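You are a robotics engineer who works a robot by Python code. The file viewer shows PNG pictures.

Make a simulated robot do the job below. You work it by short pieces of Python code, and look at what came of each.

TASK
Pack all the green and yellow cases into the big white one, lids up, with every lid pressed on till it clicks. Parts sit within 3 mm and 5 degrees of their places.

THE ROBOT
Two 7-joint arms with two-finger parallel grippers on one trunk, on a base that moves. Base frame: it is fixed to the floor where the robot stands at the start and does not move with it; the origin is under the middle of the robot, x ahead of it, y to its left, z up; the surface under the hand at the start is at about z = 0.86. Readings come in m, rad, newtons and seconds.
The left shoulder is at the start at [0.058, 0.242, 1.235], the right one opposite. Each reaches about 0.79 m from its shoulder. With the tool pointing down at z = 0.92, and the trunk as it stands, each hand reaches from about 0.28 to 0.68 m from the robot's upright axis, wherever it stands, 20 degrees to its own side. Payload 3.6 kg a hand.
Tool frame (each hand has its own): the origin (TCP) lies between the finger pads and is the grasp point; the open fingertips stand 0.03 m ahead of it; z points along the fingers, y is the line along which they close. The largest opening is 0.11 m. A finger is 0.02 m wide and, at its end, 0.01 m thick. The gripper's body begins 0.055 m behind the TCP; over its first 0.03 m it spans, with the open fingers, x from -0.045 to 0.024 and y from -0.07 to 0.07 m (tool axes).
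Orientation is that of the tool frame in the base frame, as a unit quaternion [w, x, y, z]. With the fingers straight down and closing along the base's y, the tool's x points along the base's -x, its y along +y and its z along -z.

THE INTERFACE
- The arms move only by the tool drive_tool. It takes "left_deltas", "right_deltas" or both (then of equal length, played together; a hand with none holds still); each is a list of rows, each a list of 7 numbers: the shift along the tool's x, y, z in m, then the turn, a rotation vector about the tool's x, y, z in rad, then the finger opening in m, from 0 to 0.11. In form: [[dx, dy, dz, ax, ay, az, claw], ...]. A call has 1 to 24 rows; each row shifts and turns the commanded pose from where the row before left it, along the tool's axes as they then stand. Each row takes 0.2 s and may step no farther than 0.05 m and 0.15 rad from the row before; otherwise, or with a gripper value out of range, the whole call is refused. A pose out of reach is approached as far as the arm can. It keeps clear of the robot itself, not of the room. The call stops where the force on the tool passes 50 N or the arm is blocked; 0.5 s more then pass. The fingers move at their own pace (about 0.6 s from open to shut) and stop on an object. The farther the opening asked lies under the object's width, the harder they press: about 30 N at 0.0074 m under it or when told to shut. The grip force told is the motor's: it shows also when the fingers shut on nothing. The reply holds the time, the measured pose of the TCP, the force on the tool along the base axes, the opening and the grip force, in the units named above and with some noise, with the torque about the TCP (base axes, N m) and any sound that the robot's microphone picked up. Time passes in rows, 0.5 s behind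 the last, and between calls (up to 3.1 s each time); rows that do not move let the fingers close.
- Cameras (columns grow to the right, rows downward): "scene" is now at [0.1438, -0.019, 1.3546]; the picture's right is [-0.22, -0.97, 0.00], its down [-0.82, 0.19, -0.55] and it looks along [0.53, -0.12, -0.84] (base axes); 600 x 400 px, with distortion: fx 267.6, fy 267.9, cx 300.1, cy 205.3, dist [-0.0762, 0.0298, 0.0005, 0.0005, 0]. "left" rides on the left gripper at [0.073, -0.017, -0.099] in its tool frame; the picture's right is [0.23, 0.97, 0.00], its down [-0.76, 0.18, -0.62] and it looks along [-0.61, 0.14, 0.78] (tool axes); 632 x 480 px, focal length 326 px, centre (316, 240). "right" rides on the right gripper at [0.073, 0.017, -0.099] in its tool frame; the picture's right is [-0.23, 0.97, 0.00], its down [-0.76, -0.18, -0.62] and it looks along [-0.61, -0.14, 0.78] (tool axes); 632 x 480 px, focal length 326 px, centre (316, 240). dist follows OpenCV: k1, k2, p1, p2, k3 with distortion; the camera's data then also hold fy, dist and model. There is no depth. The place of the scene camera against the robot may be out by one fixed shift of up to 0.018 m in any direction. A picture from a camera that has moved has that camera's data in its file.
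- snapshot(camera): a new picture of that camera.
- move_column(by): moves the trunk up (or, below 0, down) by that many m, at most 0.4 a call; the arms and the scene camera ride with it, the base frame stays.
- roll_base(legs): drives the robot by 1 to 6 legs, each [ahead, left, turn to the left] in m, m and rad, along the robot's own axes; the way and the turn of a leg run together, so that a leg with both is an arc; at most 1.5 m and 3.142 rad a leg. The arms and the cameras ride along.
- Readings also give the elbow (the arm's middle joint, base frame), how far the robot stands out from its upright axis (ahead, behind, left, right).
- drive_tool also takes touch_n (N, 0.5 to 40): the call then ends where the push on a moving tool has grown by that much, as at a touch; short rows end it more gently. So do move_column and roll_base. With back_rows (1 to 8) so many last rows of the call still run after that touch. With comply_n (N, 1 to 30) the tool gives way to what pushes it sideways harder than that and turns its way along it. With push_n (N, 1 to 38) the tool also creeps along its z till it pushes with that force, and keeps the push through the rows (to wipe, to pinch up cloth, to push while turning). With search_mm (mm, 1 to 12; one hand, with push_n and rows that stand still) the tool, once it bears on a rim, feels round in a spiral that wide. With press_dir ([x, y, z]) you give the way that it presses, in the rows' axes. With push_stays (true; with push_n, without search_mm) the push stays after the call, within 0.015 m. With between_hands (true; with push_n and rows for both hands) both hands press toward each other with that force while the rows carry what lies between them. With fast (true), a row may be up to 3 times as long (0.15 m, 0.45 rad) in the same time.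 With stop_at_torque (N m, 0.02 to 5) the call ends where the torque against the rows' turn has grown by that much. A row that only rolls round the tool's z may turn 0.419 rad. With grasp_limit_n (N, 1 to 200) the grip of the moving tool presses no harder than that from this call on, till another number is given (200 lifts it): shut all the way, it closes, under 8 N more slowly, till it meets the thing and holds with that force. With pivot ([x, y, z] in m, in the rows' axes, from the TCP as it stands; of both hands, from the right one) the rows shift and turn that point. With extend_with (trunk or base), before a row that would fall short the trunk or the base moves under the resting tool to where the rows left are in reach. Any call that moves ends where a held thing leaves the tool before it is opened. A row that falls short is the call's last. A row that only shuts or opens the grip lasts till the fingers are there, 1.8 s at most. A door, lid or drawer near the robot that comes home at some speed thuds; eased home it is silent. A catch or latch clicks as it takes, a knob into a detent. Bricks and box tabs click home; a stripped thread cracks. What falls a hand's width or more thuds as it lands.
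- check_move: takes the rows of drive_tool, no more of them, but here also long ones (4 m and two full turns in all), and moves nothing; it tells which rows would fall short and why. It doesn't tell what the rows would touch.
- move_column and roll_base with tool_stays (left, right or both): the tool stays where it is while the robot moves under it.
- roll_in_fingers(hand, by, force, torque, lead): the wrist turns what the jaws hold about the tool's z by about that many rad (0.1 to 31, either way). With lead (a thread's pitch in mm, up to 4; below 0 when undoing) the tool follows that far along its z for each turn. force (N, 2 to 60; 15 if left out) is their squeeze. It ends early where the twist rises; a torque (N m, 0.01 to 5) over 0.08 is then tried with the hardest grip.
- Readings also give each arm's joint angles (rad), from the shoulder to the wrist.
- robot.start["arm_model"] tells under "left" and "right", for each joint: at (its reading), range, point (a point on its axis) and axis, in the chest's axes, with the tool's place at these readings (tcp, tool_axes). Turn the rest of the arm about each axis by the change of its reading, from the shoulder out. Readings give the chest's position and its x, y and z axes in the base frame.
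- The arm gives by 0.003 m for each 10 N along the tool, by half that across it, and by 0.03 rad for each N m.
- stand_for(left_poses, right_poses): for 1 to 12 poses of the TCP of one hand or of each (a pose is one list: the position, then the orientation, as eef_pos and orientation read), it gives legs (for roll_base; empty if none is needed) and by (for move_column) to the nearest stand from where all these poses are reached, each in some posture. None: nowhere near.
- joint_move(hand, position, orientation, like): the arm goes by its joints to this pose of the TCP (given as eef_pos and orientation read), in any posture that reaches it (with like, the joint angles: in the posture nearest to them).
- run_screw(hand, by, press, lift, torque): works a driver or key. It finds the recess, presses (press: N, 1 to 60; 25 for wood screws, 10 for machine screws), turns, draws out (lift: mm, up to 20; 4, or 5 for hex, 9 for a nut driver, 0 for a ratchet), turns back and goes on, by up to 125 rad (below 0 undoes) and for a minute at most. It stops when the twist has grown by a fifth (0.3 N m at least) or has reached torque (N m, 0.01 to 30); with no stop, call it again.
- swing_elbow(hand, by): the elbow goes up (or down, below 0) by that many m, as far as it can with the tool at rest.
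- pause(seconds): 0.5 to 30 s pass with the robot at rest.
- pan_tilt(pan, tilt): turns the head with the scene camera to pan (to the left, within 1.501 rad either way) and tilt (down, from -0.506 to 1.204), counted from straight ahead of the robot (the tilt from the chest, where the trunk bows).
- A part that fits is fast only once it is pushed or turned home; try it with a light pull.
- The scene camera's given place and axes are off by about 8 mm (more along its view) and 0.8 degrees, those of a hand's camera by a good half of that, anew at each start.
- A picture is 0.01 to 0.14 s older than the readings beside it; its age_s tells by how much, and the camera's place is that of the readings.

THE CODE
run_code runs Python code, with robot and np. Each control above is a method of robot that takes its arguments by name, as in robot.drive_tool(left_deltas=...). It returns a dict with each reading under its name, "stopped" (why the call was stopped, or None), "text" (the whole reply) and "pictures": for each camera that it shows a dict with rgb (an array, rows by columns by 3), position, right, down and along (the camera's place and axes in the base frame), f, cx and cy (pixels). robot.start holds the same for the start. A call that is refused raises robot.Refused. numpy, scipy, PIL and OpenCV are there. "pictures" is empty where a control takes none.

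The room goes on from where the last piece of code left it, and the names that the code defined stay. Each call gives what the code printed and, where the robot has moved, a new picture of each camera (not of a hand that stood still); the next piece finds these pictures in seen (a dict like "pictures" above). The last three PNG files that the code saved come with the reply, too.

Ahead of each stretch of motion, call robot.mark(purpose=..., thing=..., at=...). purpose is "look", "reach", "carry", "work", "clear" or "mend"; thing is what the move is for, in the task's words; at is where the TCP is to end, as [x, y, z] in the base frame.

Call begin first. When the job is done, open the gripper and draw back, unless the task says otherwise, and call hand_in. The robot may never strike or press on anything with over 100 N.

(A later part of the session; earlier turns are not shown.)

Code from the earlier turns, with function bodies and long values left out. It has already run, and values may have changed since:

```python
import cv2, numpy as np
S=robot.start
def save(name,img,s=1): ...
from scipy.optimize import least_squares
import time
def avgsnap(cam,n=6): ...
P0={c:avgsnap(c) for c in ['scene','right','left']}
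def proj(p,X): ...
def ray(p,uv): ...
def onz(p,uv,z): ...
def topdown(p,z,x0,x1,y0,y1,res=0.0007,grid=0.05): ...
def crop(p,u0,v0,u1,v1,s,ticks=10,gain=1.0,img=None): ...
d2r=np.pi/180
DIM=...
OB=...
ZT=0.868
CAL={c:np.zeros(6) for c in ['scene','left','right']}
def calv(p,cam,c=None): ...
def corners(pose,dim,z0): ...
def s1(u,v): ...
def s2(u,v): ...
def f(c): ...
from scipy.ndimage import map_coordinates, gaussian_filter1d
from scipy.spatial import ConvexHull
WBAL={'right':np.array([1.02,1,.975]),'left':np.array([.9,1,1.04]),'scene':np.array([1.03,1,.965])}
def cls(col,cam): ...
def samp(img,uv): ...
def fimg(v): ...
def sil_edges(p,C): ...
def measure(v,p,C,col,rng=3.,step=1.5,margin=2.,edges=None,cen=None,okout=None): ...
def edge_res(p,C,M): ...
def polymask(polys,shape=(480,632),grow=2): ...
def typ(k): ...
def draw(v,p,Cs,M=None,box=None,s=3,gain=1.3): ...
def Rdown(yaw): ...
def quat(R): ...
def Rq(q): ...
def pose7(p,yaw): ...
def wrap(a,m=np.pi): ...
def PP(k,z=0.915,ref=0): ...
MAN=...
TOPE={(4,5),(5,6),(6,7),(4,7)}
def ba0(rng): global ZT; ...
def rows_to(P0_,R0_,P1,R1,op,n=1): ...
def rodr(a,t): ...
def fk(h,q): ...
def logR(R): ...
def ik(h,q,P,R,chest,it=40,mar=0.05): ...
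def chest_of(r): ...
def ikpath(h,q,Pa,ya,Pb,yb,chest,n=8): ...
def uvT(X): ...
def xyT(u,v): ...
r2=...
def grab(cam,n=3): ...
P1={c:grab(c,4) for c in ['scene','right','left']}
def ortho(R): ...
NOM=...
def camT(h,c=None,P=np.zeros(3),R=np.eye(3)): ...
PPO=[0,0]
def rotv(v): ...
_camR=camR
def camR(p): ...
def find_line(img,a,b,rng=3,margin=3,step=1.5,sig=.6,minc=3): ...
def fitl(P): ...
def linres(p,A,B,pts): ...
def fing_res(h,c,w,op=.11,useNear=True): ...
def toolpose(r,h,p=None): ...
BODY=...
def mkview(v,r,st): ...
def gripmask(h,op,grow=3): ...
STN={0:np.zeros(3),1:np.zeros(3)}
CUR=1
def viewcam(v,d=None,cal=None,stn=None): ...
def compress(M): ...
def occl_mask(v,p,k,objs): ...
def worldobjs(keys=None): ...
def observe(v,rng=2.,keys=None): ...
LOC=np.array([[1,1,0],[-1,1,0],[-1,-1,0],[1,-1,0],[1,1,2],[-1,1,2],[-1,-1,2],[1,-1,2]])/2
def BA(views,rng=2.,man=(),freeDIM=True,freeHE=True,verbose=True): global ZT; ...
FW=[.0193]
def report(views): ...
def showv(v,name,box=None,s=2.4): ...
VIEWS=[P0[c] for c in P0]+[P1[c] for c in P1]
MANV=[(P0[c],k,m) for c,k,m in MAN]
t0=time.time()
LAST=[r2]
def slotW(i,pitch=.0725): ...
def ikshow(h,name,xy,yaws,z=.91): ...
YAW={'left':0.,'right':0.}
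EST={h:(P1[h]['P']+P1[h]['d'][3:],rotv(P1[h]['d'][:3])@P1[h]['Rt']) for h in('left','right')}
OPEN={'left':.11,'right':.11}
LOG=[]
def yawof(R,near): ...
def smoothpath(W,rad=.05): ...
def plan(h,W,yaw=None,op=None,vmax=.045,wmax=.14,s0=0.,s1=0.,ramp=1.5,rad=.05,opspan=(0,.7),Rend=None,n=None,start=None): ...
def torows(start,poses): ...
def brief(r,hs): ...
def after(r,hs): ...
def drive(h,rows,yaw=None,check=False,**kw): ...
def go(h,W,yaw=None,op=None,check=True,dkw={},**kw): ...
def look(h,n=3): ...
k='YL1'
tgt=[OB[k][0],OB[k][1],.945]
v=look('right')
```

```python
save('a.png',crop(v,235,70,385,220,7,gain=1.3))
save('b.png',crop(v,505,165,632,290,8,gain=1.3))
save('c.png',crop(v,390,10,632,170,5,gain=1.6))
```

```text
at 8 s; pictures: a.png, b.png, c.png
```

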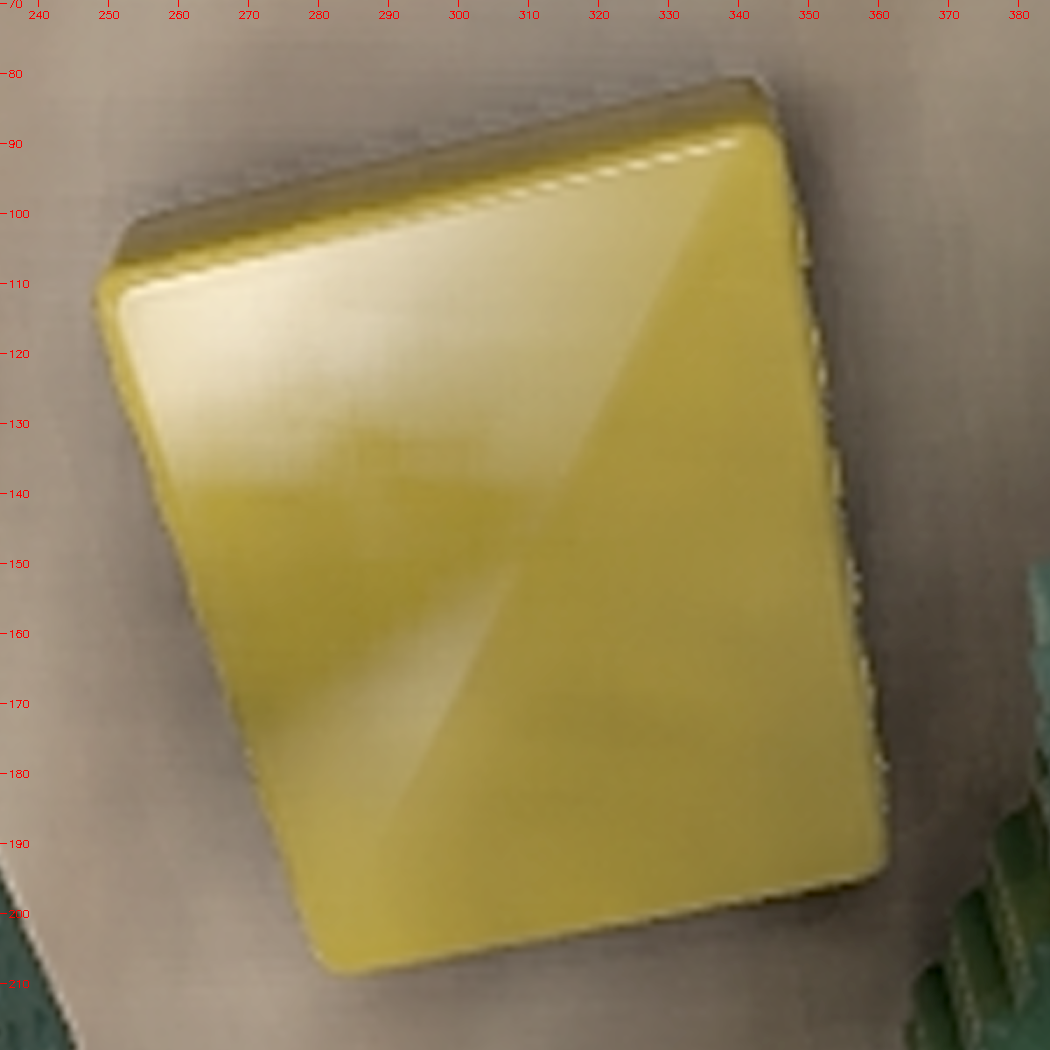

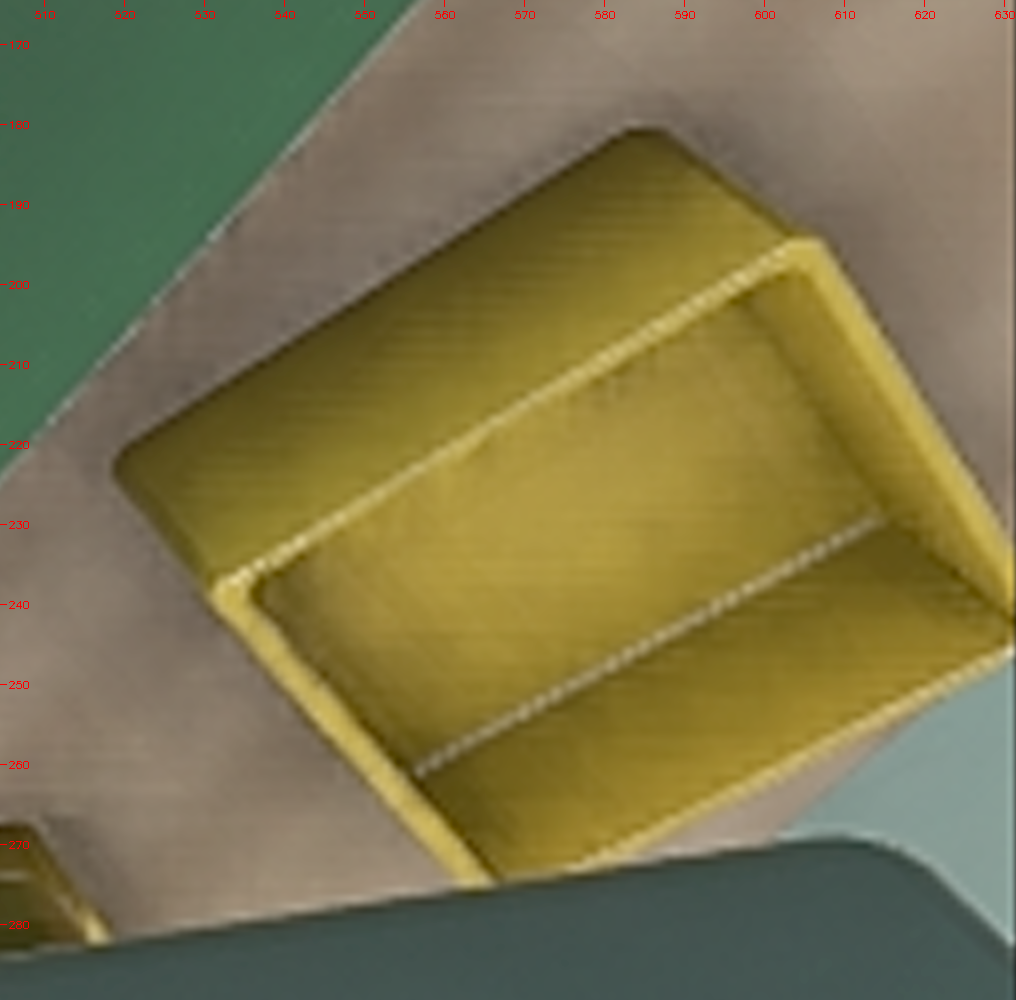

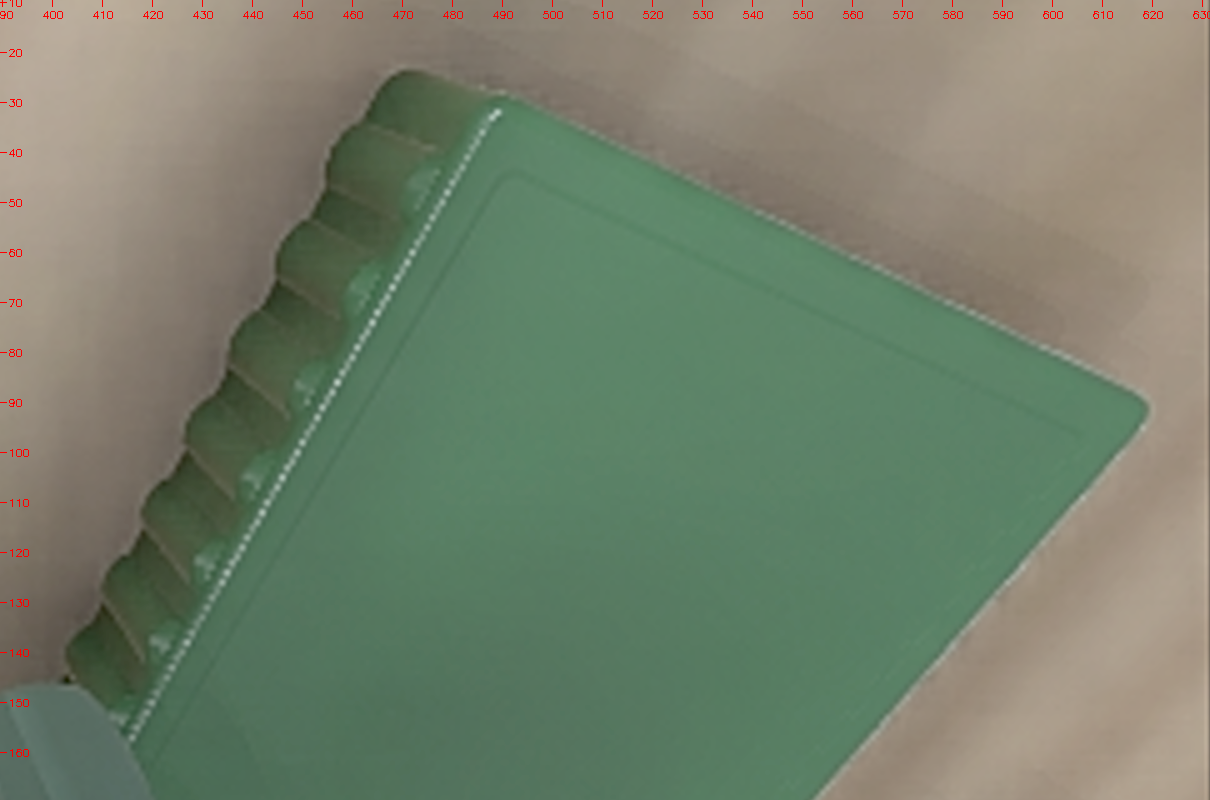

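```python
def chroma(pr,col,cam):
    c=(pr+4)*WBAL[cam]; s=c.sum(-1)
    if col=='Y': return ((c[...,0]+c[...,1])/2-c[...,2])/s
    if col=='G': return (c[...,1]-(c[...,0]+c[...,2])/2)/s
    return (c[...,2]-c[...,0])/s
def measure2(v,p,C,col,rng=2.,edges=None,seg=4,mask=None,margin=None,rel=.4,mind=.02):
    cam=v['cam']; img=fimg(v); H,W=img.shape[:2]; mask=v['mask'] if mask is None else mask
    es,uv=sil_edges(p,C); cen=uv.mean(0); out=[]
    if edges is not None: es=[e for e in es if (min(e),max(e)) in edges]
    pxmm=p['f']/np.linalg.norm(C.mean(0)-p['position'])/1000
    for i,j in es:
        a,b=uv[i],uv[j]; L=np.linalg.norm(b-a); mg=margin or max(2.5,2.5*pxmm)
        if L<2*mg+seg or L>3000: continue
        t=(b-a)/L; n=np.array([t[1],-t[0]])
        if n@((a+b)/2-cen)<0: n=-n
        ss=np.arange(mg+seg/2,L-mg-seg/2+1e-6,seg*.75); ds=np.arange(-rng-3,rng+3.01,.25)
        pts=a+ss[:,None,None]*t+ds[None,:,None]*n
        ok=(pts[...,0].min(1)>3)&(pts[...,0].max(1)<W-4)&(pts[...,1].min(1)>3)&(pts[...,1].max(1)<H-4)
        pts=pts[ok]
        if not len(pts): continue
        pts=pts[~mask[np.round(pts[:,4:-4,1]).astype(int),np.round(pts[:,4:-4,0]).astype(int)].any(1)]
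        if not len(pts): continue
        pr=np.mean([samp(img,pts+o*t) for o in np.linspace(-seg/2,seg/2,5)],0)
        g=np.linalg.norm(gaussian_filter1d(pr,2,axis=1,order=1)*4,axis=2); chv=chroma(pr,col,cam)
        for k in range(len(pts)):
            gk=g[k]; pk=[q for q in range(11,len(ds)-11) if gk[q]>gk[q-1] and gk[q]>=gk[q+1] and gk[q]>5 and chv[k,q-9:q-4].mean()-chv[k,q+5:q+10].mean()>mind]
            if not pk: continue
            gm=max(gk[q] for q in pk); q=max(q for q in pk if gk[q]>=rel*gm)
            den=gk[q-1]-2*gk[q]+gk[q+1]; e=pts[k,q]+.25*n*.5*(gk[q-1]-gk[q+1])/den
            out.append((i,j,e[0],e[1],min(1,gk[q]/20)))
    return out
def observe(v,rng=2.,keys=None):
    p=viewcam(v); objs=worldobjs(v.setdefault('keys',list(OB))); out={}; H,W=v['rgb'].shape[:2]
    for k in (keys or v['keys']):
        C=objs[k]
        if ((C-p['position'])@p['along']).min()<.03: continue
        uv=proj(p,C)
        if uv[:,0].max()<0 or uv[:,0].min()>W or uv[:,1].max()<0 or uv[:,1].min()>H: continue
        M=measure2(v,p,C,k[0],rng=rng,mask=occl_mask(v,p,k,objs),rel=.6)
        if len(M)>2:
            c=compress(M)
            if c: out[k]=(np.array(M),np.array(c))
    v['obs']=out; return out
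def compress(M):
    M=np.array(M); out=[]
    for i,j in {(int(a),int(b)) for a,b in M[:,:2]}:
        m=M[(M[:,0]==i)&(M[:,1]==j)]
        if len(m)<3: continue
        P=m[:,2:4]; w=np.ones(len(P),bool)
        for _ in range(4):
            c=P[w].mean(0); vt=np.linalg.svd(P[w]-c)[2]; r=(P-c)@vt[1]; w2=np.abs(r)<max(.25,1.7*np.std(r[w]))
            if w2.sum()<3: break
            w=w2
        s=np.std((P[w]-c)@vt[0]); n=w.sum(); sd=np.sqrt(.12**2+(np.std(r[w])**2+.05)/n*2+(.7*np.std(r[w]))**2)/m[w,4].mean()
        for k in(-1,1): out.append((i,j,*(c+k*s*vt[0]),1/sd/1.41))
    return out
# RND: radius of top, bottom, upright edges; rib stand-out on the long sides
RND={'WB':[.0005,.001,.001,0],'WL':[.0013,.0005,.0013,.0008],'GB':[.0005,.001,.001,0],'GL':[.0013,.0005,.0013,.0008],'YB':[.0005,.001,.001,0],'YL':[.0013,.0005,.0013,.0005]}
BIAS={'left':0.,'right':0.,'scene':0.}
def camrays(v,uv):
    uv=np.asarray(uv,float).reshape(-1,2)
    if v['cam']=='scene':
        K=np.array([[v['f'],0,v['cx']],[0,v['fy'],v['cy']],[0,0,1]]); n=cv2.undistortPointsIter(uv[:,None,:],K,np.array(v['dist'],float),None,None,(3,50,1e-9))[:,0]
    else: n=(uv-[316+PPO[0],240+PPO[1]])/325.6
    d=np.c_[n,np.ones(len(n))]; return d/np.linalg.norm(d,axis=1)[:,None]
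def supres(p,dc,I,J,Po,Ro,dim,rnd,bias):
    """px by which each measured ray lies outside the rounded box; Po = middle of its bottom; all per-row arrays"""
    d=np.einsum('nji,nj->ni',Ro,dc@p['R'].T); c=np.einsum('nji,nj->ni',Ro,p['position']-Po)
    A=LOC[I]*dim; B=LOC[J]*dim; t=B-A; t/=np.linalg.norm(t,axis=1)[:,None]
    n=np.cross(d,t); n/=np.linalg.norm(n,axis=1)[:,None]
    mid=(A+B)/2; o=mid.copy(); o[:,2]-=dim[:,2]/2; n*=np.sign((n*o).sum(1))[:,None]
    top=(I>=4)&(J>=4); bot=(I<4)&(J<4); r=np.where(top,rnd[:,0],np.where(bot,rnd[:,1],rnd[:,2]))
    dist=((c-A)*n).sum(1)+r*(np.abs(n).sum(1)-1)
    lng=np.abs(t[:,0])>.9
    dist-=np.where(lng&bot,rnd[:,3]*np.abs(n[:,1]),0)
    w=A-c; dt=(d*t).sum(1); rg=((w*d).sum(1)-(w*t).sum(1)*dt)/(1-dt*dt)
    wt=np.where(lng&(rnd[:,3]!=0)&(bot|(np.abs(n[:,2])<.35)),.4,1)
    return (dist/rg*p['f']/dc[:,2]-bias)*wt
def Rz(a): 
    a=np.atleast_1d(a); R=np.zeros((len(a),3,3)); R[:,0,0]=R[:,1,1]=np.cos(a); R[:,1,0]=np.sin(a); R[:,0,1]=-np.sin(a); R[:,2,2]=1; return R
RND0={k:np.array(v) for k,v in RND.items()}
def BA(views,rng=2.,man=(),freeDIM=True,freeHE=True,verbose=True,remeasure=True):
    global ZT
    if remeasure:
        for v in views: observe(v,rng)
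    ks=list(OB); ts=list(DIM); ti=np.array([ts.index(typ(k)) for k in ks]); sts=[s for s in STN if s!=CUR]
    E=[np.concatenate([np.c_[np.full(len(c),ks.index(k)),c] for k,(M,c) in v['obs'].items()]) if v['obs'] else np.zeros((0,6)) for v in views]
    DC=[camrays(v,e[:,3:5]) if len(e) else None for v,e in zip(views,E)]
    x0=np.r_[np.ravel([OB[k] for k in ks]),np.ravel([list(DIM[t])+list(RND[t]) for t in ts]),CAL['left'],CAL['right'],ZT,FW[0],[BIAS[c]/1000 for c in BIAS],np.ravel([STN[s] for s in sts]),np.ravel([v['d'] for v in views])]
    no=3*len(ks); nd=7*len(ts); r0=np.array([RND0[t] for t in ts]); ng=len(x0)-6*len(views)
    def un(x):
        o=x[:no].reshape(-1,3); d=x[no:no+nd].reshape(-1,7).copy(); d[:,6]*=r0[:,3]!=0; x=x[no+nd:]
        st=dict(zip(sts,x[17:17+3*len(sts)].reshape(-1,3))); st[CUR]=np.zeros(3)
        return o,d,{'left':x[:6],'right':x[6:12]},x[12],x[13],dict(zip(BIAS,x[14:17]*1000)),st,x[17+3*len(sts):].reshape(-1,6)
    def f(x,parts=False):
        o,d,ca,z,w,bi,st,dd=un(x); Ro=Rz(o[:,2]); Po=np.c_[o[:,:2],np.full(len(o),z)]; out=[]
        for v,e,dc,dv in zip(views,E,DC,dd):
            p=viewcam(v,dv,ca,st); oi=e[:,0].astype(int); r=[np.zeros(0)]
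            if len(e): r.append(supres(p,dc,e[:,1].astype(int),e[:,2].astype(int),Po[oi],Ro[oi],d[ti[oi],:3],d[ti[oi],3:],bi[v['cam']])*e[:,5]*(.4 if v['cam']=='scene' else 1))
            for vv,k,m in man:
                if vv is v: r.append((proj(p,corners(o[ks.index(k)],d[ts.index(typ(k))],z)[list(m)])-np.array(list(m.values()))).ravel()/1.2)
            r=np.concatenate(r); r=r/(1+(r/1.2)**2)**.35
            out.append(np.r_[r,dv/(np.array([.01]*3+[.01]*3) if v['cam']=='scene' else np.array([.0016]*3+[.0007]*3))])
        pr=[]
        for h in ca: pr+=[fing_res(h,ca[h],w)*1.5,ca[h]/np.array([.006]*3+[.004,.004,.008])]
        pr+=[st[s]/.001 for s in sts]+[(x[:no]-x0[:no])/.05,(x[no:no+nd].reshape(-1,7)[:,3:]-r0).ravel()/.0003,np.array(list(bi.values()))/.15]
        if not freeDIM: pr.append((x[no:no+nd]-x0[no:no+nd])/1e-5)
        if not freeHE: pr.append((x[no+nd:no+nd+12]-x0[no+nd:no+nd+12])/1e-5)
        out.append(np.concatenate(pr))
        return out if parts else np.concatenate(out)
    ln=np.r_[0,np.cumsum([len(a) for a in f(x0,True)])]
    def jac(x):
        f0=f(x); J=np.zeros((len(f0),len(x))); h=1e-6
        for i in range(no,ng):
            y=x.copy(); y[i]+=h; J[:,i]=(f(y)-f0)/h
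        for i in range(no):
            y=x.copy(); y[i]+=h; J[:,i]=(f(y)-f0)/h
        for c in range(6):
            y=x.copy(); y[ng+c::6]+=h; df=(f(y)-f0)/h
            for n in range(len(views)): J[ln[n]:ln[n+1],ng+6*n+c]=df[ln[n]:ln[n+1]]
        return J
    r=least_squares(f,x0,jac,x_scale=.001,max_nfev=10)
    o,d,ca,ZT,FW[0],bi,st,dd=un(r.x)
    for k,a in zip(ks,o): OB[k]=[float(b) for b in a]
    for k,a in zip(ts,d): DIM[k]=list(a[:3]); RND[k]=list(a[3:])
    CAL.update(ca); STN.update(st); BIAS.update(bi)
    for v,a in zip(views,dd): v['d']=a
    if verbose: print('rms %.2f n %d ZT %.4f'%(np.sqrt(np.mean(r.fun**2)),len(r.fun),ZT))
    return r
_rep=report
def report(views):
    _rep(views); print({k:np.round(np.array(v)*1000,2).tolist() for k,v in RND.items()},{k:round(b,2) for k,b in BIAS.items()})
t0=time.time()
for rng in (3,2): BA(VIEWS,rng,MANV)
print(time.time()-t0); report(VIEWS); showv(v,'a.png'); showv(P0['right'],'b.png'); print(OB[k])
```

```text
rms 0.28 n 1974 ZT 0.8704
rms 0.26 n 1982 ZT 0.8704
16.541988134384155
{'WB': [226.5, 118.0, 38.6], 'WL': [233.9, 124.9, 22.0], 'GB': [100.6, 63.8, 26.5], 'GL': [106.8, 66.1, 20.3], 'YB': [50.7, 40.2, 15.1], 'YL': [55.3, 45.1, 13.0]}
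{'scene': [8.9, 2.3, -0.9, 13.6, 18.5, 5.1], 'left': [1.1, 1.9, 1.0, -1.8, 3.1, 2.0], 'right': [-5.4, 8.2, -3.4, 2.1, -0.4, 11.1]} [np.float64(0.019312907032296104)] {0: [-0.2, 0.6, 0.3], 1: [0.0, 0.0, 0.0]}
scene [-0.5 -0.4  4.3  7.6  0.5 -5. ]
right [-0.4 -0.2  0.4 -0.1  0.4 -0.1]
left [ 0.6 -0.2 -0.2 -0.  -0.1  1.1]
scene [ 1.2 -1.2  5.2  7.3 -0.2 -5.2]
right [ 0.3 -0.8 -0.8  0.3  0.2  0.1]
left [-0.7 -0.1 -0.5 -0.4 -0.7 -0. ]
right [ 0.8 -0.5  0.2  0.2  0.3 -0.9]
{'WB': [0.43, 0.92, 1.12, -0.0], 'WL': [1.25, 0.54, 1.3, 0.72], 'GB': [0.51, 0.95, 1.04, -0.0], 'GL': [1.24, 0.43, 1.46, 1.01], 'YB': [0.52, 0.96, 1.04, -0.0], 'YL': [1.3, 0.57, 1.3, 0.26]} {'left': np.float64(0.03), 'right': np.float64(0.01), 'scene': np.float64(0.04)}
[0.46019501801620705, -0.15519569052473328, -1.4201123260207316]
at 8 s; pictures: a.png, b.png
```

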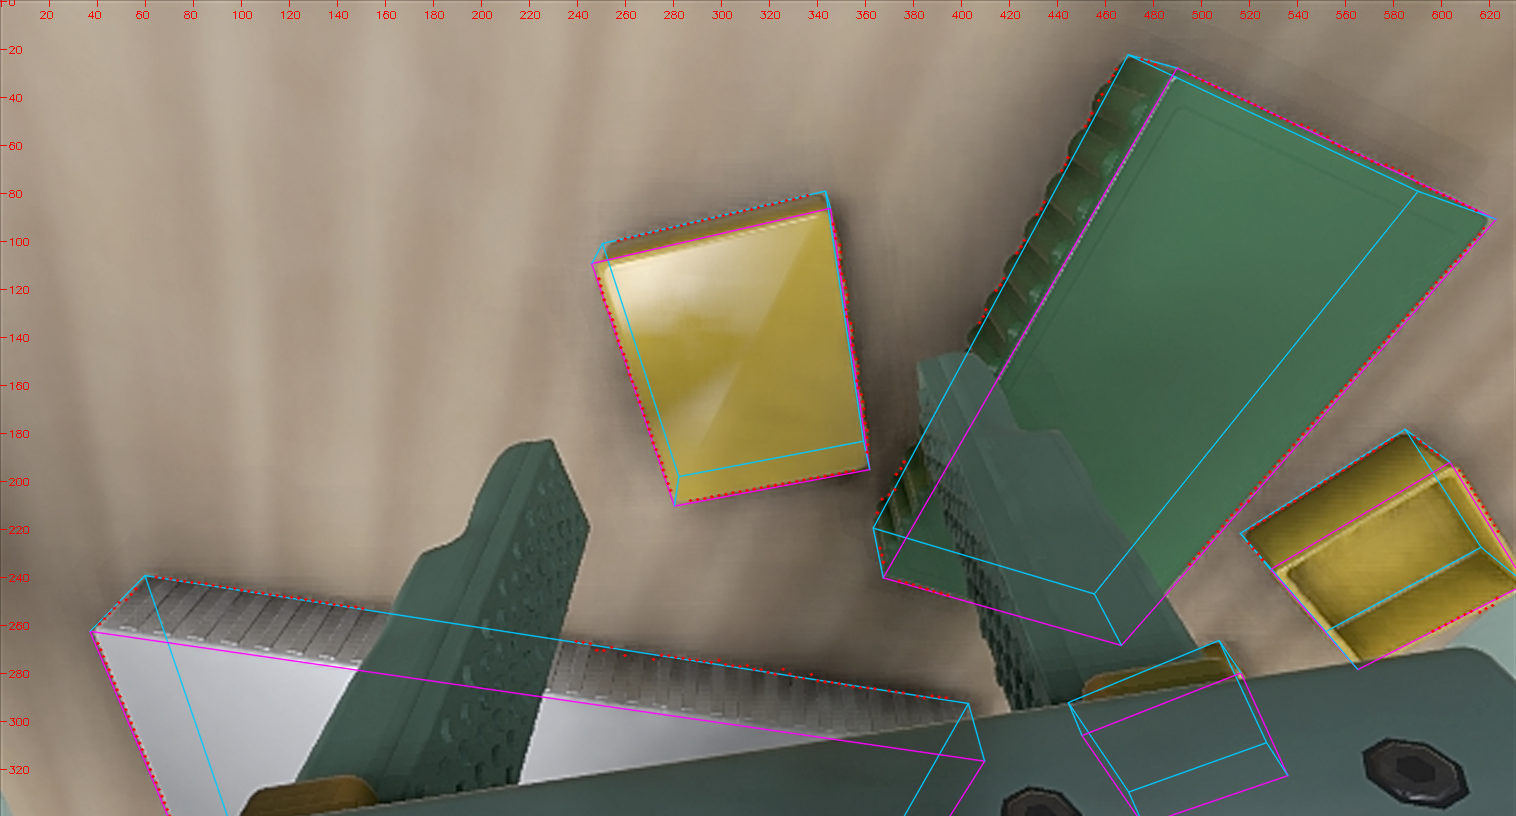

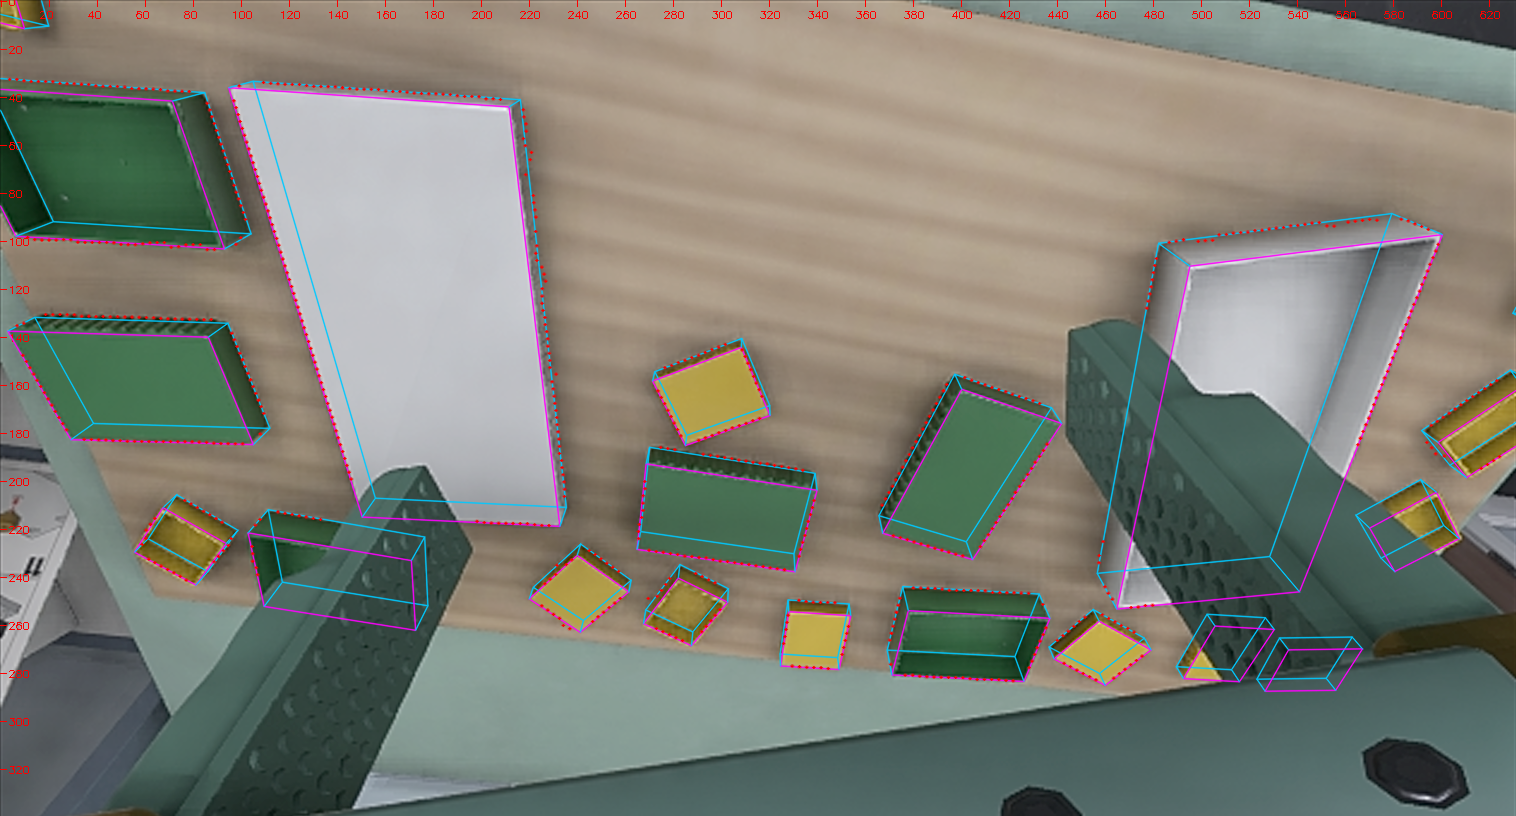

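```python
def clearance(P,yaw,op,skip=()):
    R=Rdown(yaw); out=[]
    pts=np.array([[x,s*(op/2+t),.03] for s in(-1,1) for t in(0,.005,.0095) for x in np.linspace(-.01,.01,5)])@R.T+P
    for k in OB:
        if k in skip: continue
        x,y,a=OB[k]; L,W,H=DIM[typ(k)]; q=(pts[:,:2]-[x,y])@Rz(a)[0][:2,:2]; d=np.abs(q)-[L/2,W/2]
        dd=(np.linalg.norm(np.maximum(d,0),axis=1)+np.minimum(d.max(1),0)).min()
        if dd<.015: out.append((k,round(dd*1000,1)))
    return out
def refined(v): return v['P']+v['d'][3:],rotv(v['d'][:3])@v['Rt']
EST['right']=refined(v)
k='YL1'; Pg=np.array([OB[k][0],OB[k][1],ZT+DIM['YL'][2]-.0055+.03])
print(Pg,clearance(Pg,OB[k][2],.056),EST['right'][0])
poses,yaw=plan('right',[Pg],OB[k][2],.056,vmax=.018)
poses+=[(poses[-1][0],poses[-1][1],0.0)]
r=drive('right',torows(EST['right'],poses),yaw)
print((EST['right'][0]-Pg)*1000,logR(EST['right'][1]@Rdown(yaw).T)*1000)
vg=look('right'); observe(vg,3); showv(vg,'a.png'); save('b.png',crop(vg,220,90,420,290,5,gain=1.3))
```

```text
[ 0.46019502 -0.15519569  0.90789632] [('GL2', np.float64(9.1)), ('YL1', np.float64(5.4))] [ 0.46051529 -0.15543591  0.94392918]
t 9.9 stopped=None
 right P[0.4608, -0.1556, 0.9098] F[0.1, 1.0, 0.2] T[0.01, 0.04, 0.01] op 0.0449 gf 29.8 q[1.96, 1.42, -1.66, 2.29, -2.16, 1.95, -1.48]
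  >> right joints allow a turn about the tool's z of: [4.538, -1.571]
[ 0.60498198 -0.40430948  1.90367857] [-2.60650783 -3.03214054 -4.94674253]
at 10 s; pictures: scene, right, a.png, b.png
```

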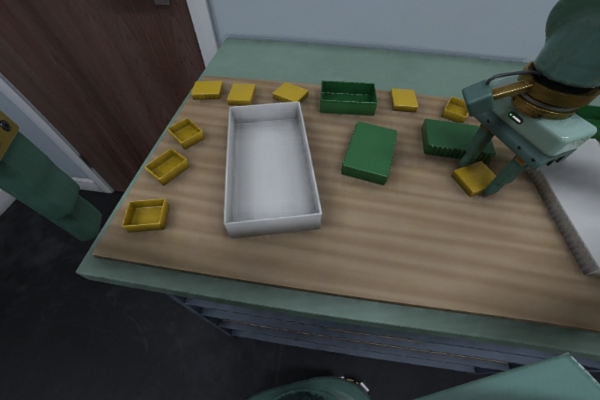

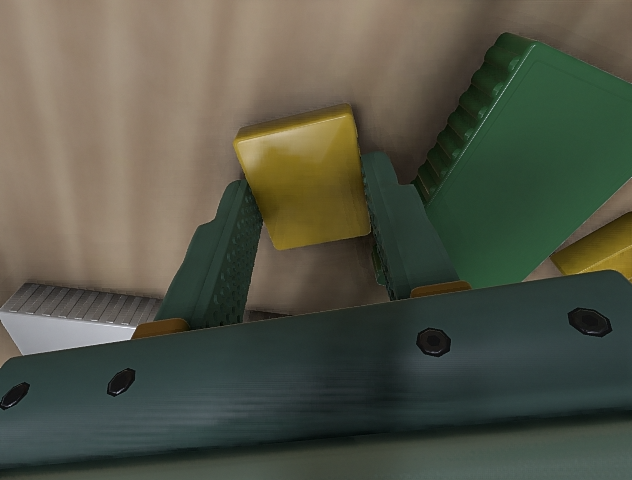

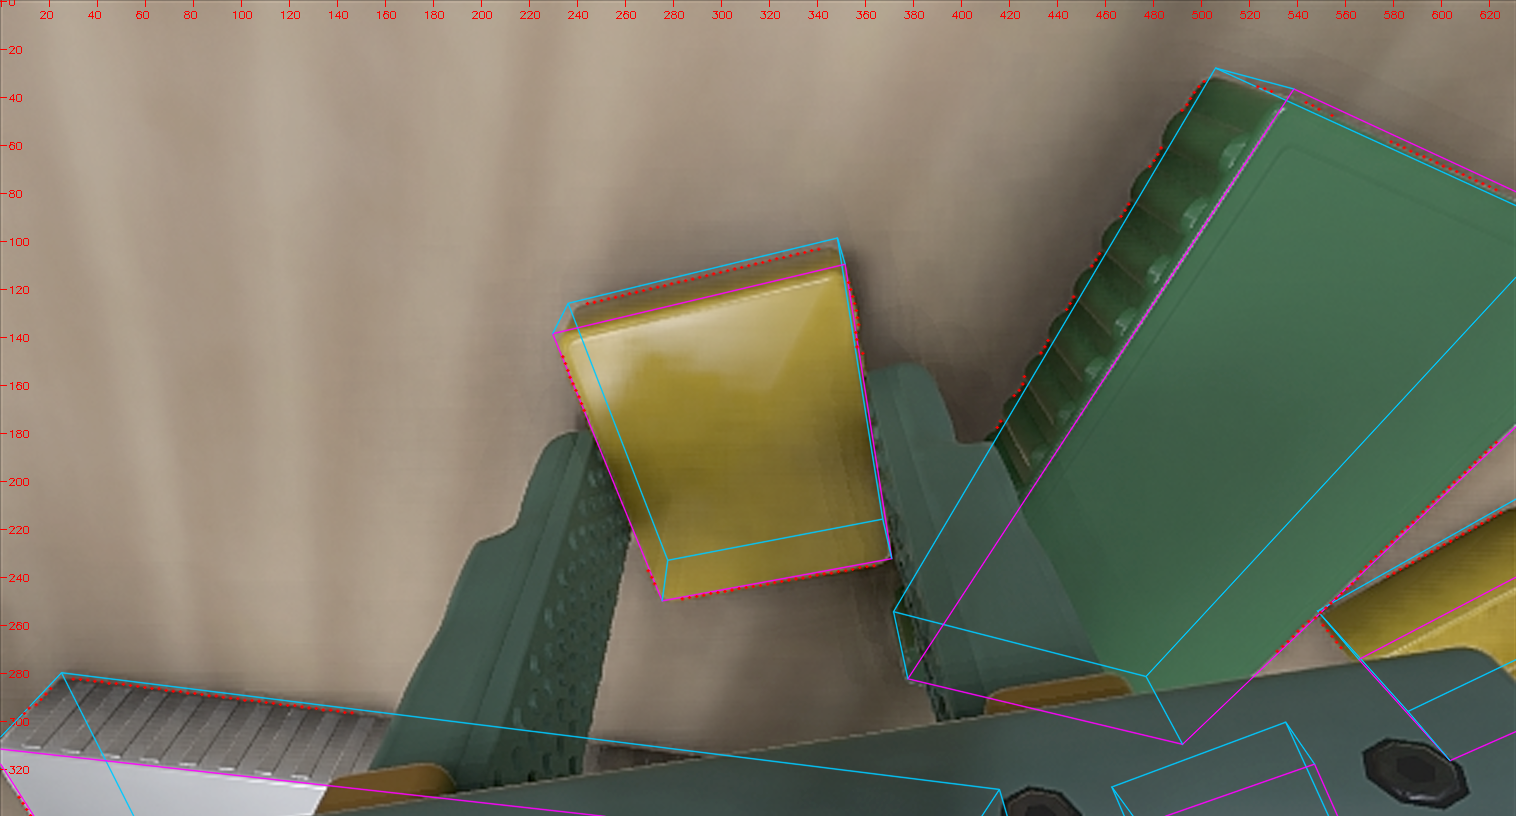

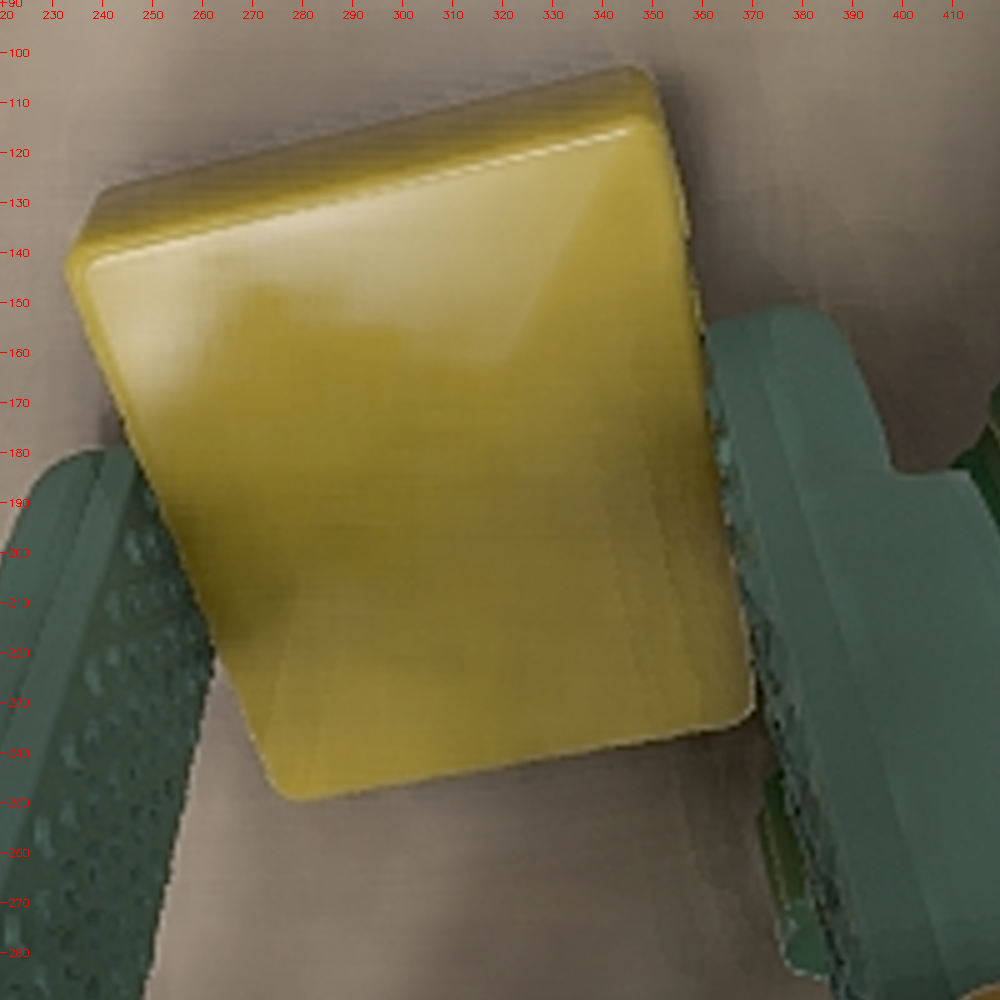

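```python
print(r['pictures'].keys(), vg['P'], r['right_eef_pos'])
LIVE=list(OB)
OB['YL1g']=list(OB['YL1']); vg['keys']=[k for k in LIVE if k!='YL1']+['YL1g']; VIEWS.append(vg)
for rng in (4,2): BA(VIEWS,rng,MANV)
report(VIEWS); showv(vg,'a.png')
def intool(v,k):
    P,R=refined(v); Po=np.array([OB[k][0],OB[k][1],ZT]); return R.T@(Po-P),R.T@Rz(OB[k][2])[0]
Ph,Rh=intool(vg,'YL1g'); print(OB['YL1'],OB['YL1g']); print('lid bottom in tool',Ph*1000,logR(Rh@np.diag([-1.,1,-1]))*1000,refined(vg)[0])
```

```text
dict_keys([]) [ 0.46031534 -0.1555141   0.90996564] [0.4608, -0.1556, 0.9098]
rms 0.30 n 1993 ZT 0.8708
rms 0.26 n 2015 ZT 0.8707
{'WB': [226.4, 118.0, 38.6], 'WL': [233.9, 124.8, 21.8], 'GB': [100.6, 63.9, 26.5], 'GL': [107.0, 66.1, 20.2], 'YB': [50.7, 40.2, 15.2], 'YL': [55.3, 45.1, 13.1]}
{'scene': [8.9, 2.3, -0.9, 13.6, 18.5, 5.1], 'left': [1.3, 1.4, 1.1, -1.7, 3.1, 2.0], 'right': [-5.3, 7.9, -3.3, 2.1, -0.4, 11.1]} [np.float64(0.019310084864130644)] {0: [-0.3, 0.6, 0.3], 1: [0.0, 0.0, 0.0]}
scene [-0.4 -0.3  4.   7.6  0.5 -4.9]
right [-0.3 -0.3  0.3 -0.2  0.4 -0. ]
left [ 0.6 -0.2 -0.2  0.  -0.1  1.1]
scene [ 1.2 -1.   4.8  7.2 -0.3 -5. ]
right [ 0.3 -0.8 -1.1  0.2  0.1  0.2]
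left [-0.8 -0.1 -0.7 -0.4 -0.9 -0. ]
right [ 0.8 -0.5  0.4 -0.1  0.2 -0.7]
right [ 0.   0.   0.   0.6  0.5 -0.5]
{'WB': [0.43, 0.91, 1.12, 0.0], 'WL': [1.24, 0.55, 1.3, 0.71], 'GB': [0.51, 0.94, 1.04, 0.0], 'GL': [1.22, 0.45, 1.47, 0.98], 'YB': [0.52, 0.95, 1.04, 0.0], 'YL': [1.31, 0.57, 1.3, 0.25]} {'left': np.float64(0.02), 'right': np.float64(-0.01), 'scene': np.float64(0.03)}
[0.4598387026008411, -0.15524835330213058, -1.420127268060386] [0.4607077626487476, -0.1552049142070301, -1.4257148055056237]
lid bottom in tool [-2.42965463e-02 -3.03286667e-01  3.87549294e+01] [2.88204343 3.83701587 0.05669718] [ 0.46087232 -0.15500602  0.90946401]
at 10 s; pictures: a.png
```

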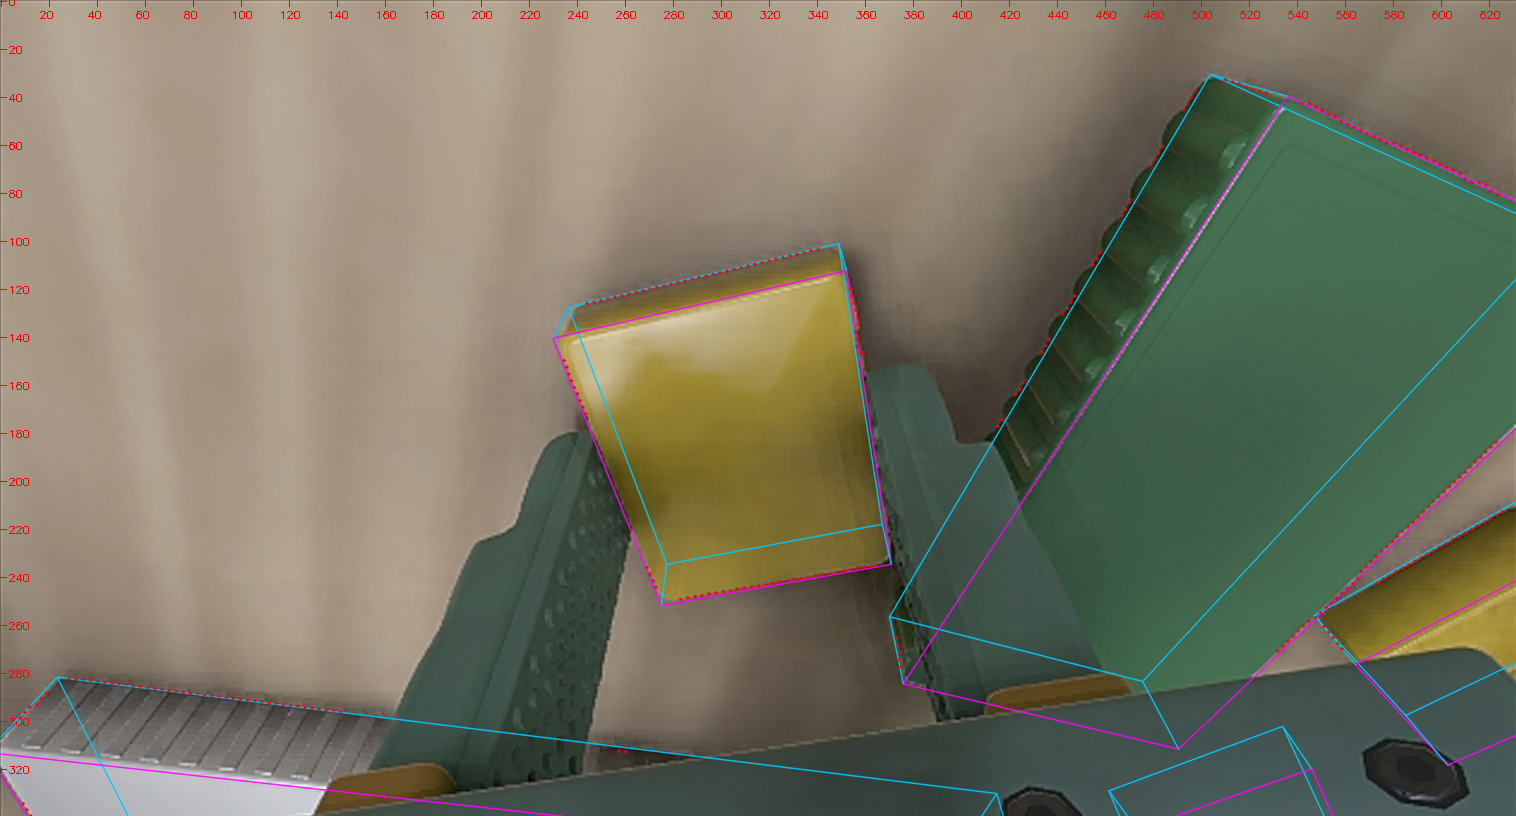

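```python
for vv,rr in ((v,LOG[0]),(vg,LOG[1])):
    print('cam-vs-eef',np.round(logR(_camR(vv)@NOM['right'][0].T@Rq(rr['right_orientation']).T)*1000,1))
HELD={'right':dict(t='YL',P=Ph,R=Rh),'left':None}
LIVE.remove('YL1')
def look(h,n=3):
    v=mkview(grab(h,n),LAST[0],CUR); v['keys']=list(LIVE); v['held']=HELD.get(h) and dict(HELD[h]); v['mask0']=v['mask']
    if v['held']:
        uv=proj(camT(h),heldcorners(v['held'])); v['mask']=v['mask']|polymask([uv[ConvexHull(uv).vertices]],grow=1)
    return v
def heldcorners(hd,grow=0): return (LOC*np.array(DIM[hd['t']]))@hd['R'].T+hd['P']
EST['right']=refined(vg)
k='YB6'; yaw=OB[k][2]-np.pi; Rt=Rdown(yaw)
Pc=np.array([OB[k][0],OB[k][1],ZT+DIM['YB'][2]])-Rt@Ph
Phov=Pc+[0,0,.025]-Rt[:,0]*.015; P=EST['right'][0]
robot.mark(purpose='carry',thing='yellow lid',at=Pc.tolist())
r=go('right',[[P[0],P[1],.985],[Phov[0],Phov[1],.985],Phov],yaw,s0=.025,s1=.02,rad=.07)
v=look('right'); VIEWS.append(v)
for rng in (5,2): BA(VIEWS,rng,MANV)
report(VIEWS); showv(v,'a.png'); print(OB[k]); save('b.png',crop(v,200,30,400,260,5,gain=1.3))
```

```text
cam-vs-eef [-2.1 -1.1 -1. ]
cam-vs-eef [-1.5 -0.8 -1.2]
12 rows
t 12.7 stopped=None
 right P[0.1843, -0.4347, 0.9506] F[0.2, 0.0, -0.7] T[0.01, 0.01, 0.04] op 0.0449 gf 30.1 q[1.87, 2.46, -1.38, 1.94, -2.34, 2.25, -2.46]
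  >> right joints allow a turn about the tool's z of: [5.76, -0.698]
  err mm [-2.1 -2.5  0.9] mrad [-0.5  4.4  6.1]
rms 0.32 n 1999 ZT 0.8707
rms 0.27 n 2035 ZT 0.8707
{'WB': [226.6, 118.1, 38.6], 'WL': [234.1, 124.9, 21.9], 'GB': [101.1, 64.8, 26.2], 'GL': [107.1, 66.2, 20.2], 'YB': [50.8, 40.3, 15.3], 'YL': [55.3, 45.2, 13.1]}
{'scene': [8.9, 2.3, -0.9, 13.6, 18.5, 5.1], 'left': [1.2, 1.5, 1.0, -1.7, 3.1, 2.0], 'right': [-5.4, 8.1, -3.5, 2.1, -0.4, 11.1]} [np.float64(0.01931199882760353)] {0: [-0.4, 0.5, 0.3], 1: [0.0, 0.0, 0.0]}
scene [-0.5 -0.5  4.5  7.6  0.2 -4.8]
right [-0.5 -0.3  0.4 -0.2  0.3  0.2]
left [ 0.5 -0.3 -0.   0.  -0.1  1.2]
scene [ 1.1 -1.3  5.3  7.1 -0.5 -5. ]
right [ 0.2 -0.8 -1.   0.2  0.   0.3]
left [-0.9 -0.1 -0.6 -0.5 -1.   0. ]
right [ 0.8 -0.6  0.4  0.   0.  -0.5]
right [-0.  -0.   0.1  0.7  0.4 -0.4]
right [ 0.2  0.4  0.2 -0.1  0.4 -0.7]
{'WB': [0.43, 0.9, 1.12, 0.0], 'WL': [1.24, 0.56, 1.3, 0.7], 'GB': [0.49, 0.94, 1.12, -0.0], 'GL': [1.22, 0.43, 1.47, 0.99], 'YB': [0.53, 0.96, 1.02, 0.0], 'YL': [1.32, 0.55, 1.3, 0.26]} {'left': np.float64(-0.01), 'right': np.float64(-0.04), 'scene': np.float64(-0.0)}
[0.1929374778270043, -0.4187559424678265, 1.1291219057687247]
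at 13 s; pictures: scene, right, a.png, b.png
```

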